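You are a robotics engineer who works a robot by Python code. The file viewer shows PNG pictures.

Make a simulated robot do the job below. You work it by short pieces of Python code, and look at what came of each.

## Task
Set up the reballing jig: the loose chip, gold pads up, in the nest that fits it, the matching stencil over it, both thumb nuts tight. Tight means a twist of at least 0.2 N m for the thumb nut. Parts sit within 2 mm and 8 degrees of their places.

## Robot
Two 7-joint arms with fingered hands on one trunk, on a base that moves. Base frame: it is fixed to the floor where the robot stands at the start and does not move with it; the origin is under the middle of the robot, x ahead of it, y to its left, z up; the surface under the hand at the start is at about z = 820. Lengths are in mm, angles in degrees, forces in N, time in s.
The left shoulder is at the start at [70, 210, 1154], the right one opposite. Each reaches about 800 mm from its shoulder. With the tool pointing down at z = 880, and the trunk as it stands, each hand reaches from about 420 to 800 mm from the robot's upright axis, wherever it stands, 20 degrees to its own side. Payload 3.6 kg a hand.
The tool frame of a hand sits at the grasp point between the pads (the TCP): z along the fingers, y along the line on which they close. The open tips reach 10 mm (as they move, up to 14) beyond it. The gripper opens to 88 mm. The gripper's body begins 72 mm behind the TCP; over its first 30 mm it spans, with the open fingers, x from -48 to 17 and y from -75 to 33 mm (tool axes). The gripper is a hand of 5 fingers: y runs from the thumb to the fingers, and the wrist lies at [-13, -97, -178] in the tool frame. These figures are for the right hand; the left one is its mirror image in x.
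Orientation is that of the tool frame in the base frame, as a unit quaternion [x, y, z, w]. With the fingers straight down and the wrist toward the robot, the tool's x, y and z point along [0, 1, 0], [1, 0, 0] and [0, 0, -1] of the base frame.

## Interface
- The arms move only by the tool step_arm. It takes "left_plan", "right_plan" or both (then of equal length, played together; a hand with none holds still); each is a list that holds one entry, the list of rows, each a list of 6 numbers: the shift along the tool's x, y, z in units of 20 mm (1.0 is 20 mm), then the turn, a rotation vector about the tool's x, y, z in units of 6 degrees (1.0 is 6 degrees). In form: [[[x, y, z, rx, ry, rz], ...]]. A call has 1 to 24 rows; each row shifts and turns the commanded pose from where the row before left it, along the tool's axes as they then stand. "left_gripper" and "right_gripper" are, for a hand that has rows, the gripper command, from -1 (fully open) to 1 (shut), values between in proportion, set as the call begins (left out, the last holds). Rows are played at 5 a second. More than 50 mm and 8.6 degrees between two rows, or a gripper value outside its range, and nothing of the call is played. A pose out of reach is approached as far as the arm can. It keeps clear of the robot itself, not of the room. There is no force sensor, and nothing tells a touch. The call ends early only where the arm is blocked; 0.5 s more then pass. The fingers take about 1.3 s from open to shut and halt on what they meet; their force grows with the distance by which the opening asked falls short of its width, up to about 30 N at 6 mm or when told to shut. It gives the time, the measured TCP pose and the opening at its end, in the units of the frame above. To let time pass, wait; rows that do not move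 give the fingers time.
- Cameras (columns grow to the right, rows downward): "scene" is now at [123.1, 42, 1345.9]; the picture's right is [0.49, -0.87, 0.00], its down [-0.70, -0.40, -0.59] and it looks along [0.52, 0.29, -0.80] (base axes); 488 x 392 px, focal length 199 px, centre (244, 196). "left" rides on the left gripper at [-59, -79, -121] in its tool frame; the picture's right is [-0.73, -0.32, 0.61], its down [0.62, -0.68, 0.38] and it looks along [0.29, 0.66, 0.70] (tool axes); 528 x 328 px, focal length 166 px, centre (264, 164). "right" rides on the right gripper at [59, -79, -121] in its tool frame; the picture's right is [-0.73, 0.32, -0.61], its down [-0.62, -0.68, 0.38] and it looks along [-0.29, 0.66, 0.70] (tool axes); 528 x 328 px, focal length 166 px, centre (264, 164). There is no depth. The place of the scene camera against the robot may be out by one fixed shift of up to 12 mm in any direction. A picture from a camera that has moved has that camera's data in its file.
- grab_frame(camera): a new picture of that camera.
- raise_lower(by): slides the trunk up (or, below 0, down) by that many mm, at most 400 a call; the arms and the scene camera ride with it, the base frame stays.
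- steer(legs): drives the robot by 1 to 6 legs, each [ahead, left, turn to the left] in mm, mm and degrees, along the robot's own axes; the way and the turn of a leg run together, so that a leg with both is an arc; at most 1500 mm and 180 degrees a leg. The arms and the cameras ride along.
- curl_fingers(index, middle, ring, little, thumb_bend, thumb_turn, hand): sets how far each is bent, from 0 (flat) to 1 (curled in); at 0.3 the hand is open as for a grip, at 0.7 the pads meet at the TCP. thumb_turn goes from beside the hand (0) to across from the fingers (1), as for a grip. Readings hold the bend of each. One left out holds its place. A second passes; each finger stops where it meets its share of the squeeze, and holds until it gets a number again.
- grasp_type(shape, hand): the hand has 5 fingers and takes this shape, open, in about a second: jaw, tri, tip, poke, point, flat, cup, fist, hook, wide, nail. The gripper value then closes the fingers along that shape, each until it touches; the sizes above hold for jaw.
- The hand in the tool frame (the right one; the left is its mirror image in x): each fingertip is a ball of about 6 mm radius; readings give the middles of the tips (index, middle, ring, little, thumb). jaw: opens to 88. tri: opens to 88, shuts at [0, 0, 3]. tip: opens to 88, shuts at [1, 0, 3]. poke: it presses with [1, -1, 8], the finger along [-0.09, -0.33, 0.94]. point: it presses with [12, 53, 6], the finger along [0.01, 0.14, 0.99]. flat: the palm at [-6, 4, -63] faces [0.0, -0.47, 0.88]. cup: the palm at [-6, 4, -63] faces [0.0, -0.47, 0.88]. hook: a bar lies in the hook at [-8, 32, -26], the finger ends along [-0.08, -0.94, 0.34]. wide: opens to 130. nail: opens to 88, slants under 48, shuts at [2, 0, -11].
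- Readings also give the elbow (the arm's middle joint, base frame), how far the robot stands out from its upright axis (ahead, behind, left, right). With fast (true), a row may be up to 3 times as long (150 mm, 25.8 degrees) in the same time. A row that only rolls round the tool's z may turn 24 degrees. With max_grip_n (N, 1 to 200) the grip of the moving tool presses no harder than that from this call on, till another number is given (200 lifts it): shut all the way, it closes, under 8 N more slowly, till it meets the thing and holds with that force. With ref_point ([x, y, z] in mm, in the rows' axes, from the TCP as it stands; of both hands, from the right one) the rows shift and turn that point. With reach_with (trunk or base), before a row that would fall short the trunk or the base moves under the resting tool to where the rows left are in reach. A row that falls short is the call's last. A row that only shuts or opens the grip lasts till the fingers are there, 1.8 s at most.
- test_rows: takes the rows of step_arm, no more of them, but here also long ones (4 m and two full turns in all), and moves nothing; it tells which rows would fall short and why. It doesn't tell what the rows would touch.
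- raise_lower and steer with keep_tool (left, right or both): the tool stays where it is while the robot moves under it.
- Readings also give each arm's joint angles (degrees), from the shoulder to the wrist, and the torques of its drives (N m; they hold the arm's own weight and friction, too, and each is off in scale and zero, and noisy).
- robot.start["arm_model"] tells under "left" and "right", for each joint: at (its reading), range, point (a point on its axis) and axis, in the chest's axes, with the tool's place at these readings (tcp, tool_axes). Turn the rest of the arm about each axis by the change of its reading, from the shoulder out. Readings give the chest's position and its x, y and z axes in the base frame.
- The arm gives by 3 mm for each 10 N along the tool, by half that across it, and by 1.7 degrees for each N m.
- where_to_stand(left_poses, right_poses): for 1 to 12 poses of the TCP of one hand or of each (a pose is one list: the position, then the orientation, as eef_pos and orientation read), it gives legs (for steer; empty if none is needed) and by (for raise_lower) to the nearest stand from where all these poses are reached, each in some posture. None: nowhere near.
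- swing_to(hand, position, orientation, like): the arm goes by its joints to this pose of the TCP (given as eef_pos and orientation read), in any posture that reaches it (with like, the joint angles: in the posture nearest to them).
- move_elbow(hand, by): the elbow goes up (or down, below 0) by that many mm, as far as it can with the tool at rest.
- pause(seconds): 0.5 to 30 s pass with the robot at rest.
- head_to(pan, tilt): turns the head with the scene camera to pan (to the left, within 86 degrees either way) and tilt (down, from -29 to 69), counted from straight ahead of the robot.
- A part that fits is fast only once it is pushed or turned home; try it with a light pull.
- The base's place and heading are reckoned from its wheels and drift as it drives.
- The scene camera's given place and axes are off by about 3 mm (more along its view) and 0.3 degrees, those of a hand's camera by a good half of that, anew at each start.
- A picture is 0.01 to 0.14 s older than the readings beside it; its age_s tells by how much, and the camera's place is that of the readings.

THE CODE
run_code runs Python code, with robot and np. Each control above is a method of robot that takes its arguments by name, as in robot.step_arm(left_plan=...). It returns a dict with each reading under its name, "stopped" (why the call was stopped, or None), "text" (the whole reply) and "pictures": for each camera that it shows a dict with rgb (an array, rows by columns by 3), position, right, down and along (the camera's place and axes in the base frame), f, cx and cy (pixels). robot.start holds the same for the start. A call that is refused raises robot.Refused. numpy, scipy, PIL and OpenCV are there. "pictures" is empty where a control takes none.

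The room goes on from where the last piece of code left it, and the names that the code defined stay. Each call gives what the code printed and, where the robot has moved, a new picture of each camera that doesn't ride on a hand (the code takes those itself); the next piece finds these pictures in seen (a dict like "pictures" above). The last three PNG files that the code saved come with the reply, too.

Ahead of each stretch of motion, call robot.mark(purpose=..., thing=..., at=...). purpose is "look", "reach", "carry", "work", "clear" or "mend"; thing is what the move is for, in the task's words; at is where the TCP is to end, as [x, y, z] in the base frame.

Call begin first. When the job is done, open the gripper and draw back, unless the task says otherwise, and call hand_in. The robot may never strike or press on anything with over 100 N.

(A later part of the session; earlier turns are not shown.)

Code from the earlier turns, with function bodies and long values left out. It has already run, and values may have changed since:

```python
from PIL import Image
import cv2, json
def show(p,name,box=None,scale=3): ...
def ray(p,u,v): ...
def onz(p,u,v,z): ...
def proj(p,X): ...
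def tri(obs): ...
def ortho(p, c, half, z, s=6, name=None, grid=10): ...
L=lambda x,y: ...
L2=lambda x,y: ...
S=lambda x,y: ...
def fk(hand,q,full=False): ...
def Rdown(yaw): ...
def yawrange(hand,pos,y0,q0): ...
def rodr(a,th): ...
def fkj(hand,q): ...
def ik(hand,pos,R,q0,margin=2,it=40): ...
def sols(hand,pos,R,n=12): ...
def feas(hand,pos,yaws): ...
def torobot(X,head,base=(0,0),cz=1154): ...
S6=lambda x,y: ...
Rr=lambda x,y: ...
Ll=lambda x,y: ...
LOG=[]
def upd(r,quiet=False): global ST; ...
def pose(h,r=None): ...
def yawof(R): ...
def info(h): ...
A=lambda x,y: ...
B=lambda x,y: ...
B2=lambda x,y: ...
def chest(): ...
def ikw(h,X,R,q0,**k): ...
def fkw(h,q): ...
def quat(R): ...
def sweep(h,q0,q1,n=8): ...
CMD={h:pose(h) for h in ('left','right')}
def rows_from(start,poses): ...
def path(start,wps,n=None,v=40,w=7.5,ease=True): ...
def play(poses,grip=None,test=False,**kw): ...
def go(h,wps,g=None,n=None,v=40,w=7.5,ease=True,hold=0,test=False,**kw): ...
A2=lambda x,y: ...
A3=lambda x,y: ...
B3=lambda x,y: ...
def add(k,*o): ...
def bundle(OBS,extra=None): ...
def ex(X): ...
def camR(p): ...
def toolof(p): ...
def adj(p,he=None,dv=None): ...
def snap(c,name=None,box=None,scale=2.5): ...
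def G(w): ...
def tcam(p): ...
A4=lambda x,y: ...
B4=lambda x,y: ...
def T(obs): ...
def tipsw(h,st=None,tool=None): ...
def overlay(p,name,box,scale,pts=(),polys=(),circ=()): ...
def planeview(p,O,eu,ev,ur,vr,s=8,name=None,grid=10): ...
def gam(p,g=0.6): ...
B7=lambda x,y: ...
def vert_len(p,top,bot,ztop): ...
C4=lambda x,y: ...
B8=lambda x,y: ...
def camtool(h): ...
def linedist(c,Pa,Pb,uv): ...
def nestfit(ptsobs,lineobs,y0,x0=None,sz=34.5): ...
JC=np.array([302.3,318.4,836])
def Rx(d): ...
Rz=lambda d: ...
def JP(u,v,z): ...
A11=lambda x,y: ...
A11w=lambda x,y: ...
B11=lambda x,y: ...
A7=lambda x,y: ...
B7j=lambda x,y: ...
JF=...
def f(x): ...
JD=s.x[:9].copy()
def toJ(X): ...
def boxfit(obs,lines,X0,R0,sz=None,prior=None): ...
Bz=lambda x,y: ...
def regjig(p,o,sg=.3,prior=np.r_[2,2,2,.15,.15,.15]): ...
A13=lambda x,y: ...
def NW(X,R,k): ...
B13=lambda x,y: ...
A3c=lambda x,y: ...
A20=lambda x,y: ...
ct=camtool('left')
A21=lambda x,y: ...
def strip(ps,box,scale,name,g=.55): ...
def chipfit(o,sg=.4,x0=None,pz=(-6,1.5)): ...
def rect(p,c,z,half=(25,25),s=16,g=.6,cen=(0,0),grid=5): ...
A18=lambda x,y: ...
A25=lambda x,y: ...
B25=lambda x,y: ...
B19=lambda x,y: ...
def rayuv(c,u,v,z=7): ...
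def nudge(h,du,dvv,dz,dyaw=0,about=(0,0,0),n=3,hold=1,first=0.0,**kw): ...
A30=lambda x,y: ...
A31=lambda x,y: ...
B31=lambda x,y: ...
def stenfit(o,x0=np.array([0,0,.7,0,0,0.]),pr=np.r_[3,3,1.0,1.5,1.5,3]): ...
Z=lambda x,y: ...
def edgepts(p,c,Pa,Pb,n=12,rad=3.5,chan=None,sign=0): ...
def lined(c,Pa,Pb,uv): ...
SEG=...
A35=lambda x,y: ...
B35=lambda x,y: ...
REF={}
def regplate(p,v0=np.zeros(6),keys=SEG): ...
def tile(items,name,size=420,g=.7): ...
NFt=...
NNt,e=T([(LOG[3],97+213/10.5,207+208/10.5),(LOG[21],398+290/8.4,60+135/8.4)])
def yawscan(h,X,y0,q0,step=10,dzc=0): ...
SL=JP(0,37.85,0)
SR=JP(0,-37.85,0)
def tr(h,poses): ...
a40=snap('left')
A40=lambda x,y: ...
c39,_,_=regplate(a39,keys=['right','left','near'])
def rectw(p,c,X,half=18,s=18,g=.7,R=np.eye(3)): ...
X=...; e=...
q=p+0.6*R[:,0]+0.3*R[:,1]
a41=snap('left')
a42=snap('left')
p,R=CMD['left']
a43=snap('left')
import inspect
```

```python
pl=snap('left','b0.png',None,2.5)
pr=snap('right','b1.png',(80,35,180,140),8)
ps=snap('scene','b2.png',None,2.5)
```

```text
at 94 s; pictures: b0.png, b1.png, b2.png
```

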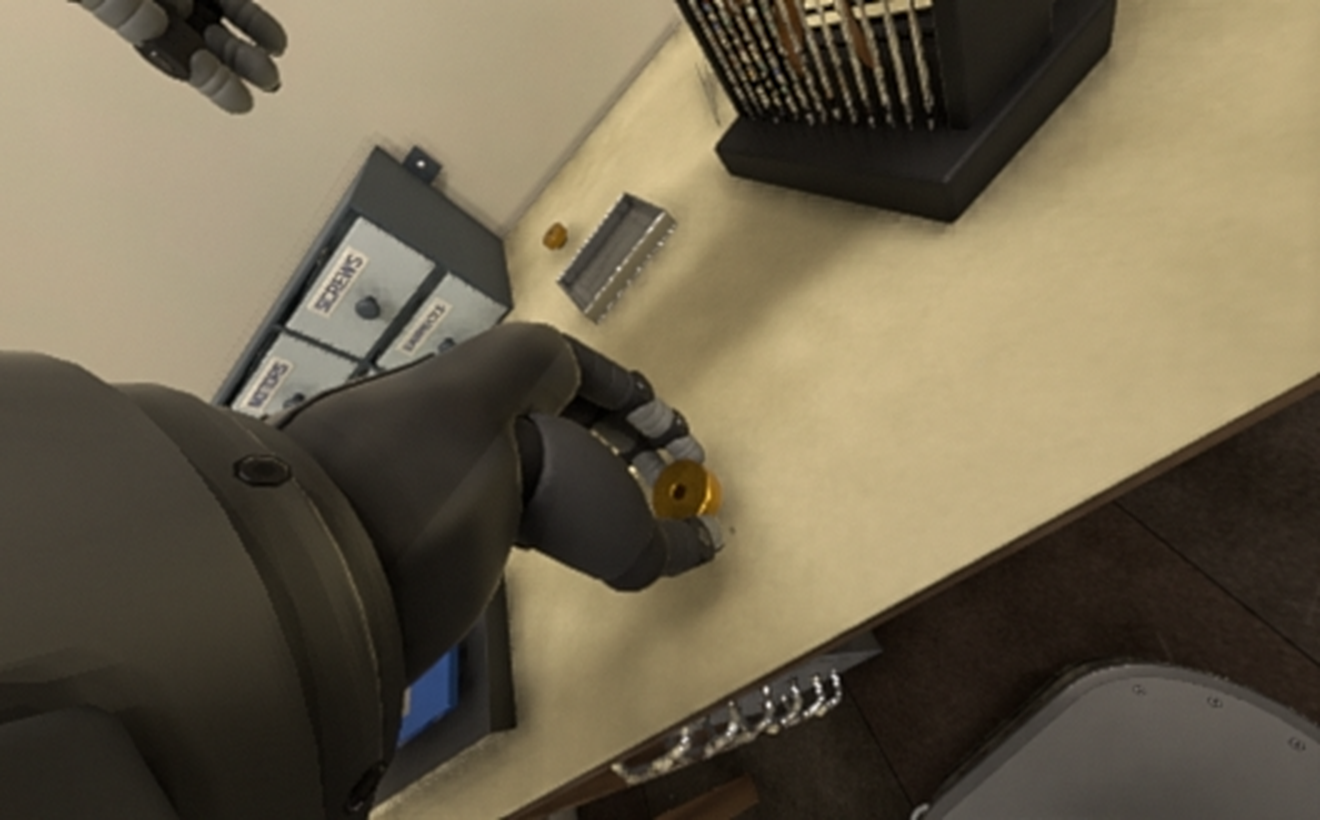

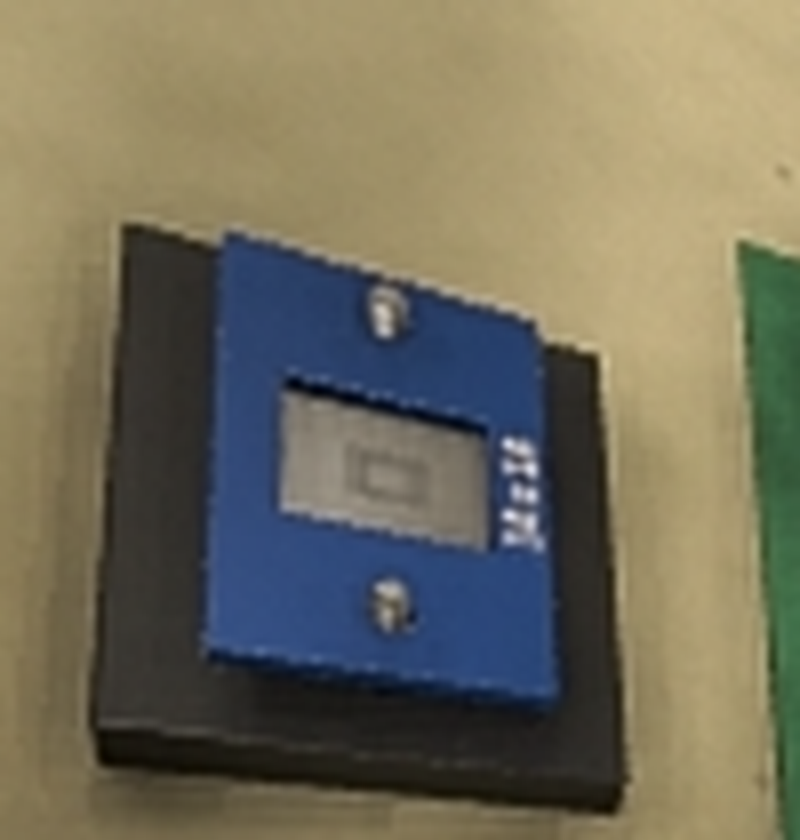

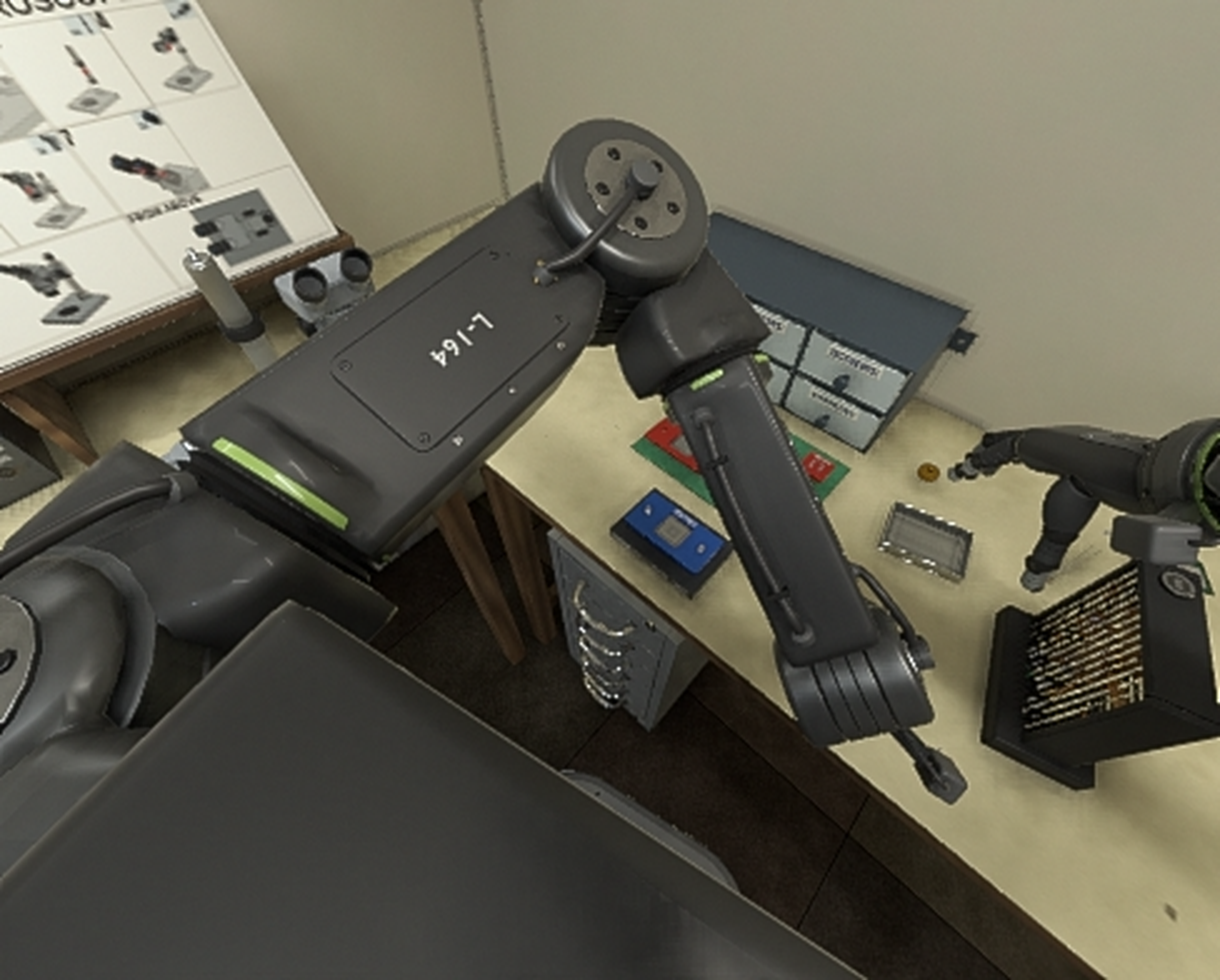

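```python
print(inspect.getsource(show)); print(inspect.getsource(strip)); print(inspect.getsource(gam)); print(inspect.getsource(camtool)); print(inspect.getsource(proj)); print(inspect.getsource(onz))
print(JF.keys(), JD)
show(gam(pl,0.6),'b0.png',(245,165,60,60),16)
ct=camtool('left'); print(ct['position'],ct['right'],ct['down'],ct['along'])
```

```text
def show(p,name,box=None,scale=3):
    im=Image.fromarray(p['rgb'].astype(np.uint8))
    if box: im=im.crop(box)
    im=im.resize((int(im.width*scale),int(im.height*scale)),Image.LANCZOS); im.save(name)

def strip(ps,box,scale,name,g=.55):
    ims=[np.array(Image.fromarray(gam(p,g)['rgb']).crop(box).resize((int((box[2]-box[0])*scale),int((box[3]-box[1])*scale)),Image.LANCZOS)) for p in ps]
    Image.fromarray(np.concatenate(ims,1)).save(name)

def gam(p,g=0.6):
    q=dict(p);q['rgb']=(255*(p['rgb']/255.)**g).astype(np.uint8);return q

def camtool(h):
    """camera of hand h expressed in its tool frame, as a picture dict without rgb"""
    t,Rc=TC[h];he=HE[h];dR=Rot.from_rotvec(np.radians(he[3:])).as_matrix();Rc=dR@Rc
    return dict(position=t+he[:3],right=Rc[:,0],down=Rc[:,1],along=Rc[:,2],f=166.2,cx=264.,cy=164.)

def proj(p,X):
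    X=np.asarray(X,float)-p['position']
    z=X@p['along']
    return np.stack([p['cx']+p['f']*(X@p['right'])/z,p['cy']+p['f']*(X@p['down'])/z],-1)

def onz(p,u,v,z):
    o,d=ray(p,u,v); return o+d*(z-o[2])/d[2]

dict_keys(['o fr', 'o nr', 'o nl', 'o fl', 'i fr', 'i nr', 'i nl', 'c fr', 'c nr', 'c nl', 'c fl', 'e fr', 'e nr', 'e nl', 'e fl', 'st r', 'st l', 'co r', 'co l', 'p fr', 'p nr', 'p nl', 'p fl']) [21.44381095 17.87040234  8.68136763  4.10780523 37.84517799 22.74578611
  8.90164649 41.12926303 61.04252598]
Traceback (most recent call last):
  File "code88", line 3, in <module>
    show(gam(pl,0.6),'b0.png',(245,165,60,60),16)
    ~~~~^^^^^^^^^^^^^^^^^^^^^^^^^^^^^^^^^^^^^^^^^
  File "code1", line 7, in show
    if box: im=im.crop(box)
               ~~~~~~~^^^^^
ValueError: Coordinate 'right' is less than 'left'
at 94 s; pictures: none, as the robot has not moved
```

```python
show(gam(pl,0.6),'b0.png',(245,165,305,225),16)
ct=camtool('left'); print(ct['position'],ct['right'],ct['down'],ct['along'])
```

```text
[ -56.09699563  -78.56011581 -120.44232625] [-0.72576224 -0.32217808  0.60784082] [ 0.62343641 -0.68157393  0.38312404] [0.29085429 0.65700706 0.69551816]
at 94 s; pictures: b0.png
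```

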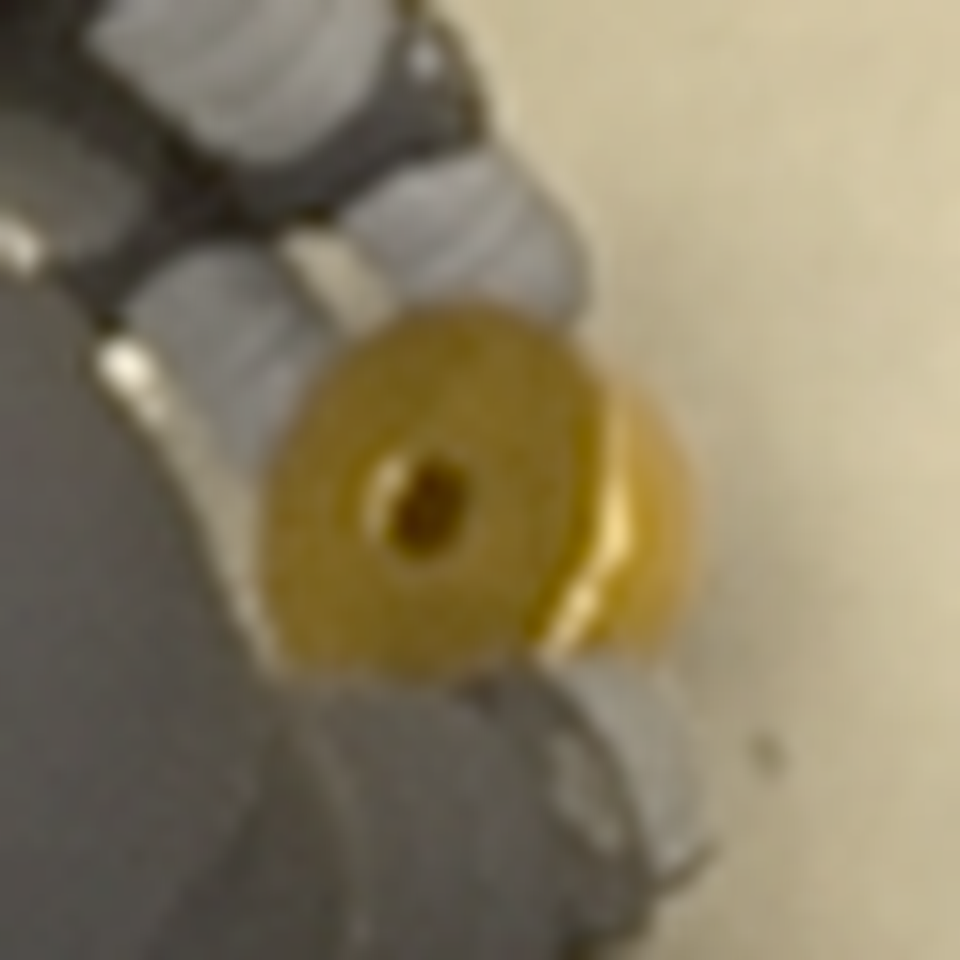

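```python
robot.mark(purpose='carry',thing='thumb nut',at=[291,355,868])
wps=[((345,140,885),Rdown(17)),((330,205,895),Rdown(17)),((300,320,895),Rdown(17)),((SL[0],SL[1],884),Rdown(17))]
r=go('left',wps,v=35,hold=1)
info('left')
h1l=snap('left','b0.png',(200,100,420,290),5)
h1r=snap('right');show(gam(h1r,.6),'b1.png',(80,20,180,130),9)
show(gam(h1l,.6),'b2.png',(245,165,325,235),14)
```

```text
left err [-0.6 -1.8  2.7] [0.16 0.02 0.09] w 16.1
left t 96.8 pos [290.6 352.8 886.7] yaw 17.1 z [-0.     0.003 -1.   ] w 16.1 
  q [103.6, 55.9, -125.0, 135.9, 37.4, -58.9, 85.4] elbow [-5.0, 518.0, 1177.2] 
  tips [[-8.7, 11.9, 3.8], [8.3, 12.7, 2.5], [21.0, -4.4, -54.7], [30.0, -3.8, -59.9], [0.2, -16.7, 1.7]] 
  tq [10.59, -1.68, 6.71, 0.36, -0.42, 0.07, -0.02] bend [0.63, 0.63, 1.0, 1.0, 0.6, 1.0] chest [2.3, 0.8, 1149.0]
at 97 s; pictures: scene, b0.png, b1.png, b2.png
```

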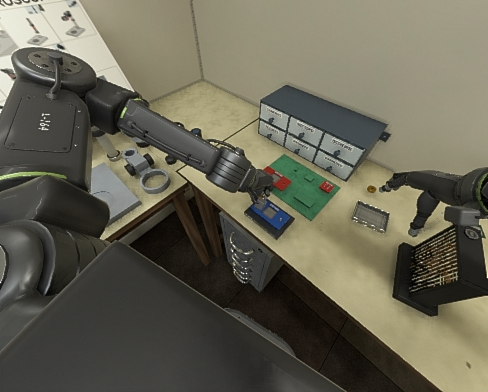

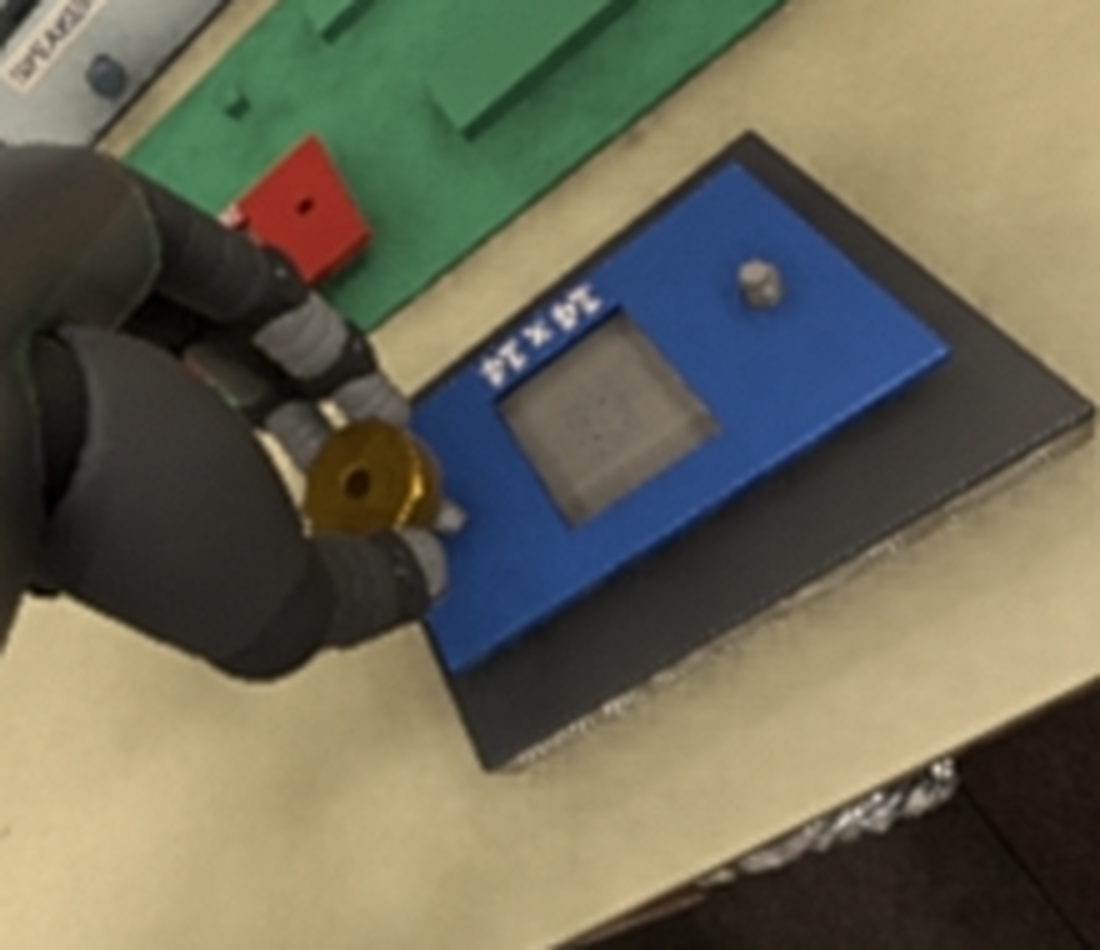

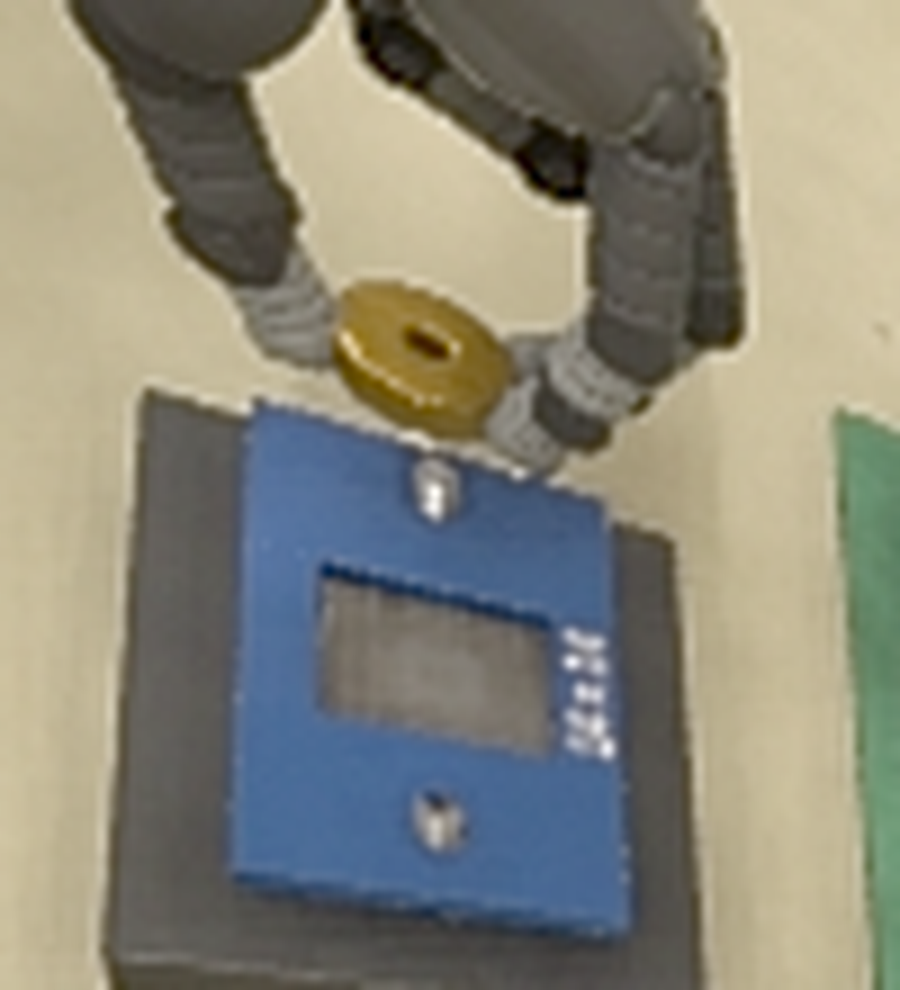

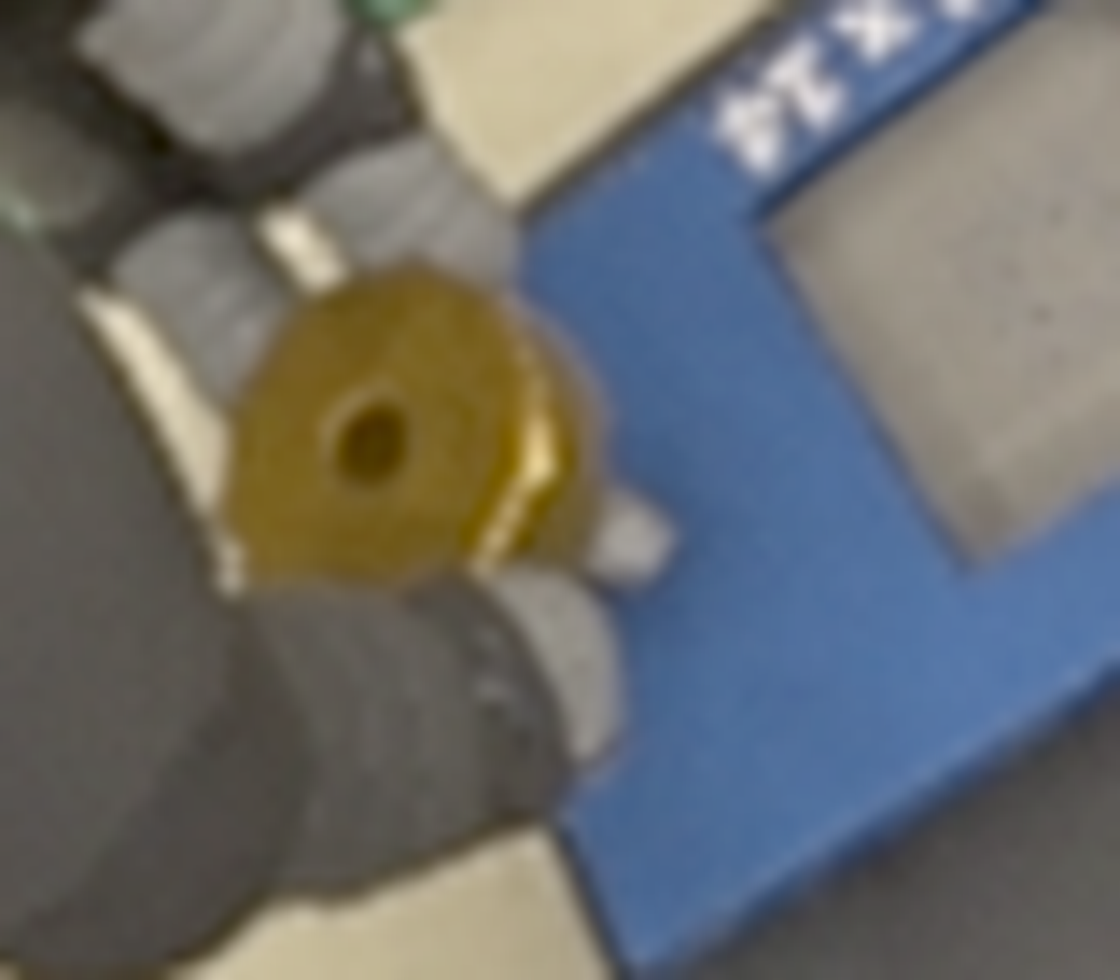

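```python
print(SEG, REF)
cl,Xl,Rl=regplate(h1l,keys=['right','left','near','far'])
print(toJ(Xl), Xl)
b=np.array([80,20])
o={'p nl':b+np.array([146,388])/9,'p fl':b+np.array([675,541])/9,'p nr':b+np.array([106,944])/9}
cr,Xr,Rr=regjig(h1r,o)
def ov(p,c,name,box,scale,polys=(),pts=(),g=.6):
    im=np.array(Image.fromarray(gam(p,g)['rgb']).crop(box).resize((int((box[2]-box[0])*scale),int((box[3]-box[1])*scale)),Image.LANCZOS))
    f=lambda X:((proj(c,X)-box[:2])*scale-0.5)
    for X in pts:
        u=f(X);cv2.drawMarker(im,(int(round(u[0])),int(round(u[1]))),(255,0,255),cv2.MARKER_CROSS,12,1)
    for Q in polys:
        cv2.polylines(im,[np.round(f(np.array(Q))*16).astype(np.int32)],True,(0,255,255),1,cv2.LINE_AA,4)
    if name: Image.fromarray(im).save(name)
    return im
def circle(C,r,N=(0,0,1),n=36):
    N=np.array(N,float);N/=np.linalg.norm(N);a=np.cross(N,[1,0,0]);a/=np.linalg.norm(a);b=np.cross(N,a)
    t=np.linspace(0,2*np.pi,n,endpoint=False)
    return np.array(C)+r*(np.cos(t)[:,None]*a+np.sin(t)[:,None]*b)
hl=np.array([245,165])+np.array([368,441])/14; hr=b+np.array([430,342])/9
Nt=tri([(cl,*hl),(cr,*hr)]) if False else None
def tri2(obs):
    A=np.zeros((3,3));B=np.zeros(3)
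    for c,uv in obs:
        o_,d=ray(c,*uv);d=d/np.linalg.norm(d);M=(np.eye(3)-np.outer(d,d))/np.linalg.norm(o_-JC)**2;A+=M;B+=M@o_
    X=np.linalg.solve(A,B);print('res',[(proj(c,X)-uv).round(2) for c,uv in obs]);return X
Nt=tri2([(cl,hl),(cr,hr)]);print(toJ(Nt),'tool',Rl.T@(Nt-Xl))
plate=[JP(*JF[k](JD)) for k in('p fr','p nr','p nl','p fl')]
sten=[JP(a*26.6,b_*51.5,12.5) for a,b_ in((1,1),(1,-1),(-1,-1),(-1,1))]
studs=[circle(JP(0,s*37.85,z),2.5) for s in(1,-1) for z in(22.7,12.5)]
nutp=[circle(Nt,11.5),circle(Nt-[0,0,8],12),circle(Nt,2.5)]
ov(h1l,cl,'b0.png',(245,115,425,265),7,[plate,sten]+studs+nutp)
ov(h1r,cr,'b1.png',(85,40,165,140),11,[plate,sten]+studs+nutp);
```

```text
{'right': ((np.float64(37.12926303383352), np.float64(-61.0425259788184), 0), (np.float64(-37.12926303383352), np.float64(-61.0425259788184), 0)), 'far': ((np.float64(41.12926303383352), np.float64(-59.0425259788184), 0), (np.float64(41.12926303383352), np.float64(-52.0425259788184), 0)), 'left': ((np.float64(-38.12926303383352), np.float64(61.0425259788184), 0), (np.float64(-25.129263033833517), np.float64(61.0425259788184), 0)), 'near': ((np.float64(-41.12926303383352), np.float64(-57.0425259788184), 0), (np.float64(-41.12926303383352), np.float64(55.0425259788184), 0))} {'right': array([-0.15, -0.25, -0.3 , -0.25, -0.3 , -0.35, -0.4 , -0.45]), 'far': array([-5.00000000e-02, -5.00000000e-02, -5.00000000e-02, -5.00000000e-02,
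        9.99200722e-16,  3.66373598e-14,  1.44328993e-14,  4.66293670e-15]), 'left': array([-0.35, -0.35, -0.3 , -0.3 , -0.3 , -0.3 , -0.3 , -0.3 ]), 'near': array([-1.4 , -1.4 , -1.2 , -1.2 , -1.  , -0.95, -0.85, -0.85])}
dv [ 0.57  0.31 -0.68  0.    0.01  0.02] rms 0.19
[ 0.47811324 36.6428118  49.22495992] [292.04390061 353.58148198 885.22495992]
dv [ 0.31 -0.25  0.85  0.1  -0.    0.11] res [ 0.2 -0.1 -0.3 -0.4  0.1  0.4]
res [array([-0.06, -0.03]), array([-0.13,  0.1 ])]
[-2.08242139 37.34903459 50.89528077] tool [ 0.71428137 -2.56101736 -1.66614889]
at 97 s; pictures: b0.png, b1.png
```

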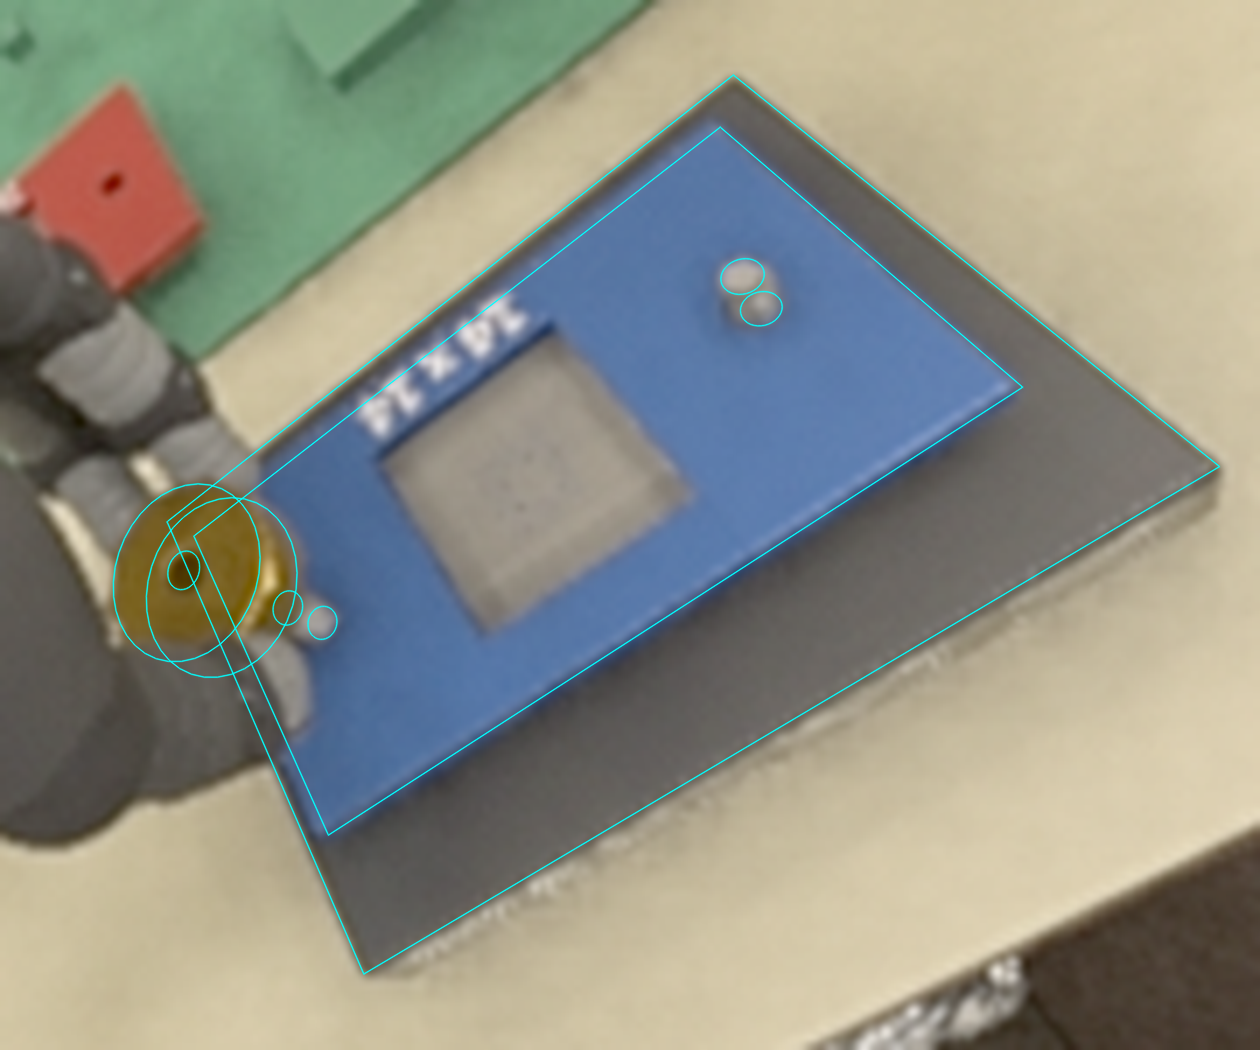

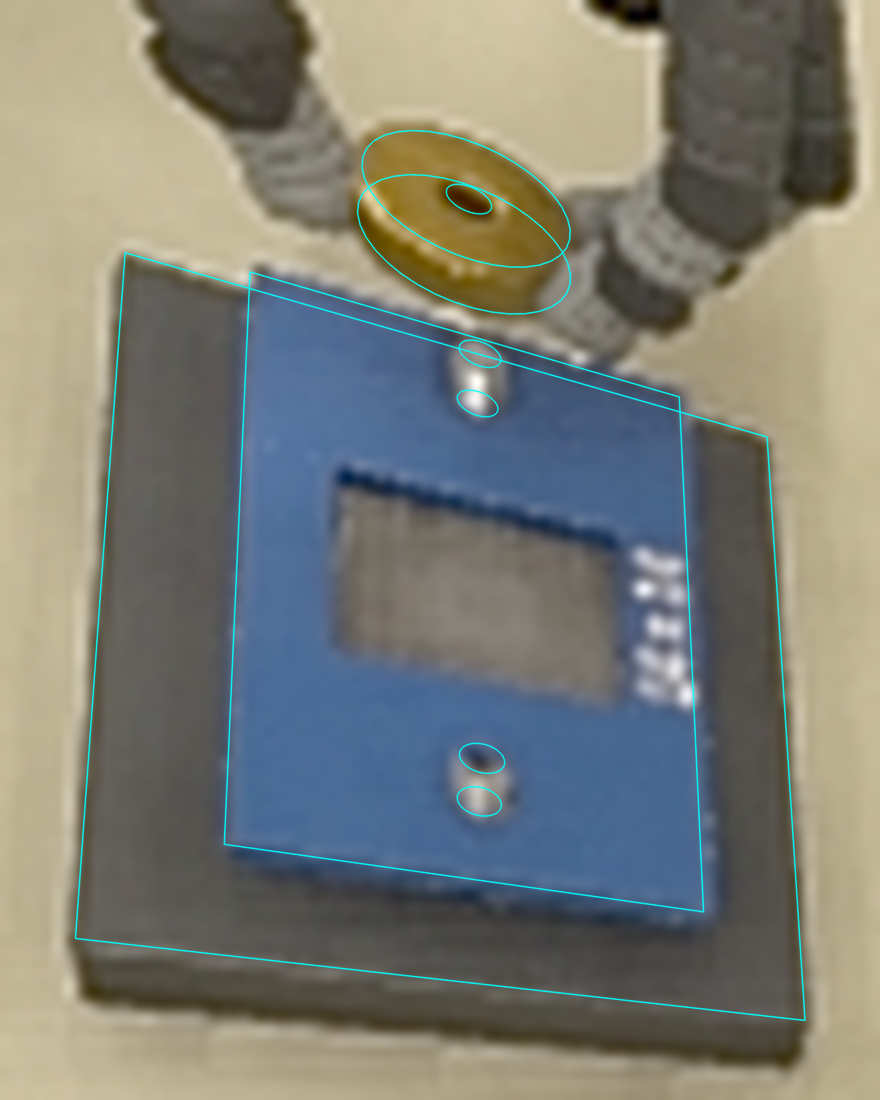

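```python
L=[p for p in LOG if p['cam']=='left'][-6:]
for p in L: print(p['tool'][0].round(1),p['st'].get('left_gripper_width'),p['st'].get('time'))
Ntool=np.array([0.5,-2.3,-1.7])
def ngon(C,r,a0=0,n=12,R=np.eye(3)):
    t=np.radians(a0+np.arange(n)*360/n);return np.array(C)+(r*np.c_[np.cos(t),np.sin(t),0*t])@R.T
ims=[ov(p,ct,None,(252,175,297,220),14,[circle(Ntool,10.5),circle(Ntool,3.5),circle(Ntool+[0,0,9],12)]) for p in L[-4:]]
ims2=[ov(p,ct,None,(252,175,297,220),14,[]) for p in L[-4:]]
Image.fromarray(np.concatenate([np.concatenate([ims[0],ims[1],ims[3]],1),np.concatenate([ims2[0],ims2[1],ims2[3]],1)],0)).save('b0.png')
```

```text
[351.4 115.7 859.2] 39.0 89.4
[352.6 116.7 831.2] 39.0 90.9
[352.6 116.7 831.1] 18.8 92.3
[351.4 116.2 855.5] 16.7 93.5
[351.4 116.2 855.5] 16.7 93.5
[291.5 353.3 885.9] 16.1 96.8
at 97 s; pictures: b0.png
```

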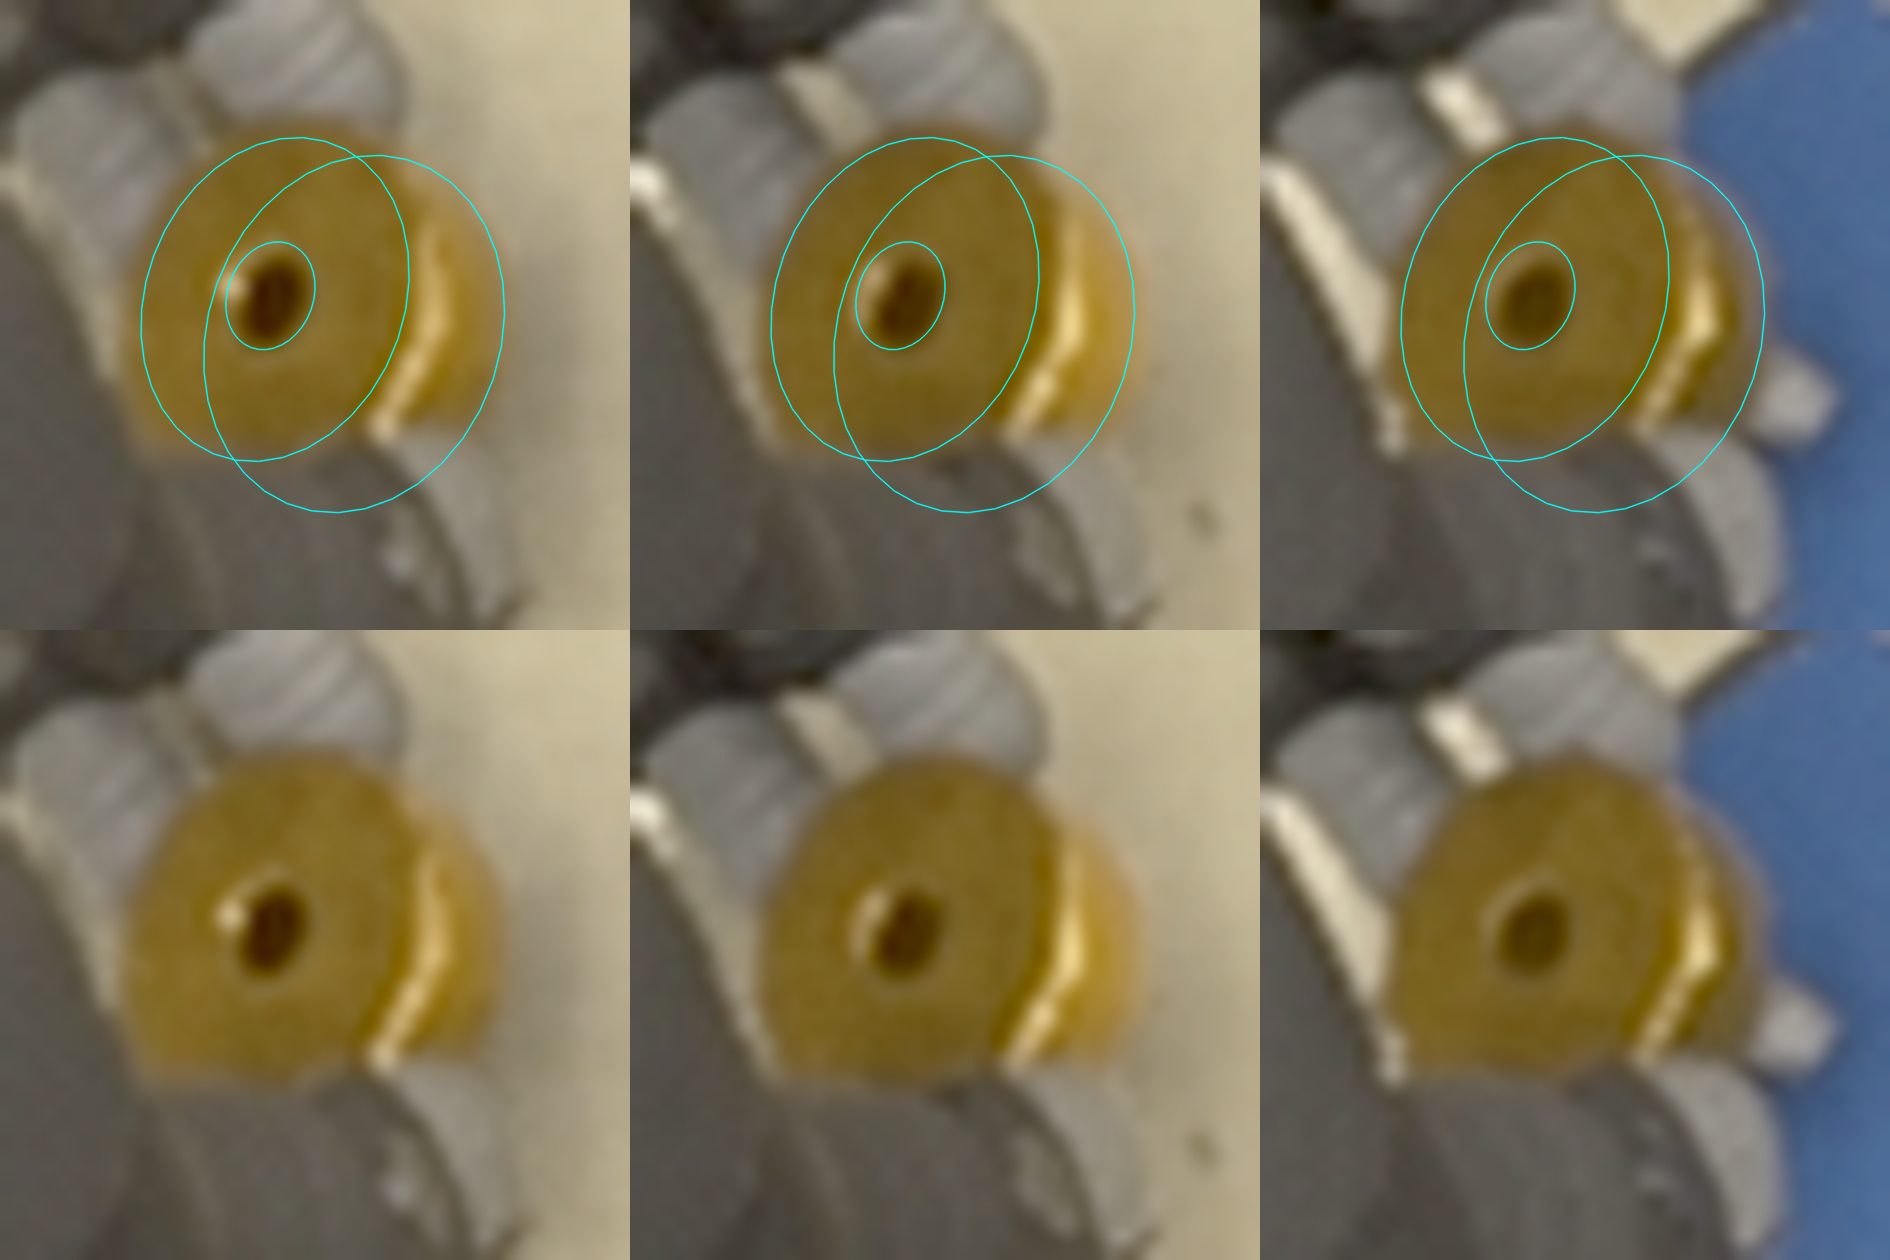

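```python
robot.mark(purpose='carry',thing='thumb nut',at=[292.5,355.5,868])
nudge('left',1.7,0.3,-12,n=4,hold=2)
def nutmeas(show_=True,tag='b'):
    global cl,Xl,Rl,cr,pL,pR
    pL=snap('left');pR=snap('right')
    cl,Xl,Rl=regplate(pL,keys=['right','left','near','far'])
    N=Xl+Rl@Ntool;print('tcp J',toJ(Xl).round(2),'nut top J',toJ(N).round(2),'cmd J',toJ(CMD['left'][0]).round(2))
    a=ov(pL,cl,None,(247,170,307,230),14,[circle(N,11.8),circle(N,3.2)]+studs[:2])
    b_=ov(pR,cr,None,(105,45,150,90),14*60/45,[circle(N,11.8),circle(N,3.2)]+studs[:2])
    a2=ov(pL,cl,None,(247,170,307,230),14);b2=ov(pR,cr,None,(105,45,150,90),14*60/45)
    Image.fromarray(np.concatenate([np.concatenate([a,b_],1),np.concatenate([a2,b2],1)],0)).save(tag+'0.png')
nutmeas();info('left')
```

```text
left err [0.2 0.8 1.6] [0.16 0.02 0.09] w 16.1
dv [ 0.51 -0.41 -0.79  0.   -0.   -0.  ] rms 0.14
tcp J [ 4.27 37.96 36.46] nut top J [ 1.98 38.46 38.16] cmd J [ 1.7  38.15 36.  ]
left t 98.2 pos [293.  356.2 873.6] yaw 17.1 z [-0.     0.003 -1.   ] w 16.1 
  q [101.3, 55.3, -125.2, 134.3, 35.2, -58.0, 86.0] elbow [3.1, 525.3, 1171.0] 
  tips [[-8.7, 11.9, 3.8], [8.3, 12.7, 2.5], [21.0, -4.4, -54.7], [30.0, -3.8, -59.9], [0.2, -16.7, 1.7]] 
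  tq [9.79, -0.57, 6.29, 0.81, -0.58, 0.05, 0.03] bend [0.63, 0.63, 1.0, 1.0, 0.6, 1.0] chest [2.3, 0.8, 1149.0]
at 98 s; pictures: scene, b0.png
```

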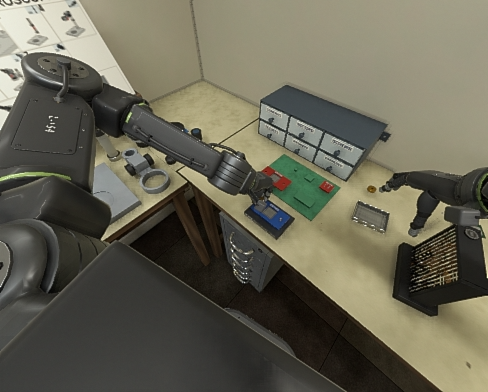

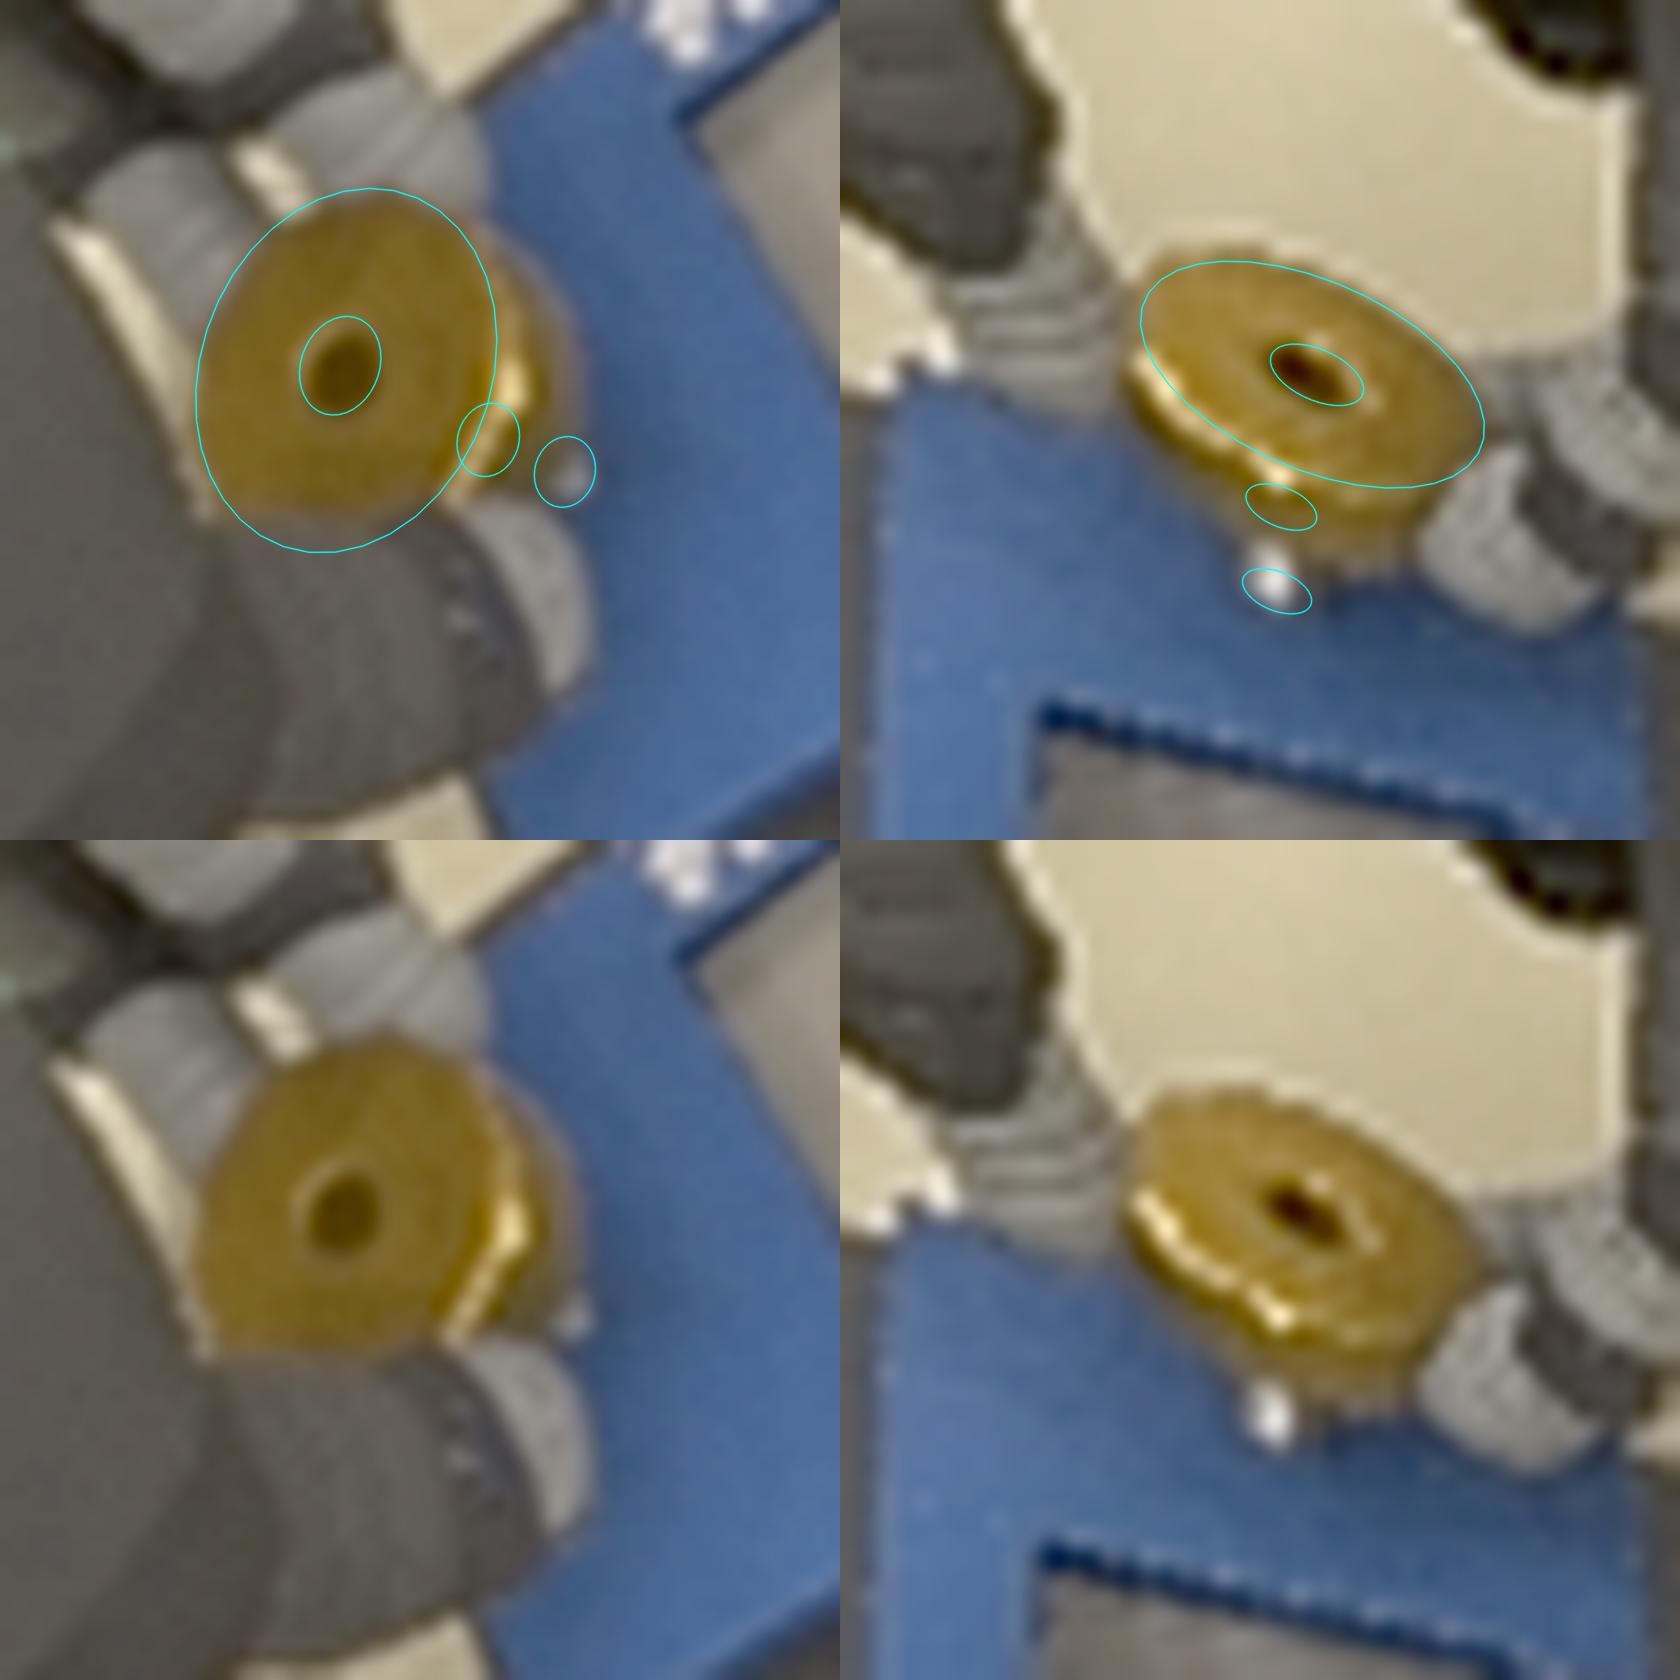

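```python
nudge('left',-1.8,-0.5,-2.5,n=2,hold=2)
nutmeas();info('left')
```

```text
left err [ 2.3 -0.6  1.4] [0.   0.   0.09] w 16.1
dv [ 0.39 -0.79 -0.5   0.01  0.04  0.02] rms 0.17
tcp J [ 2.96 37.38 34.04] nut top J [ 0.66 37.87 35.74] cmd J [-0.1  37.65 33.5 ]
left t 99.0 pos [293.5 353.8 870.9] yaw 17.1 z [ 0.  0. -1.] w 16.1 
  q [100.8, 55.3, -125.2, 134.3, 34.5, -58.1, 86.4] elbow [3.0, 520.1, 1172.5] 
  tips [[-8.7, 11.9, 3.8], [8.3, 12.7, 2.5], [21.0, -4.4, -54.7], [30.0, -3.8, -59.9], [0.2, -16.7, 1.7]] 
  tq [10.07, -0.53, 6.34, 0.61, -0.46, 0.05, -0.01] bend [0.63, 0.63, 1.0, 1.0, 0.6, 1.0] chest [2.2, 0.9, 1149.0]
at 99 s; pictures: scene, b0.png
```

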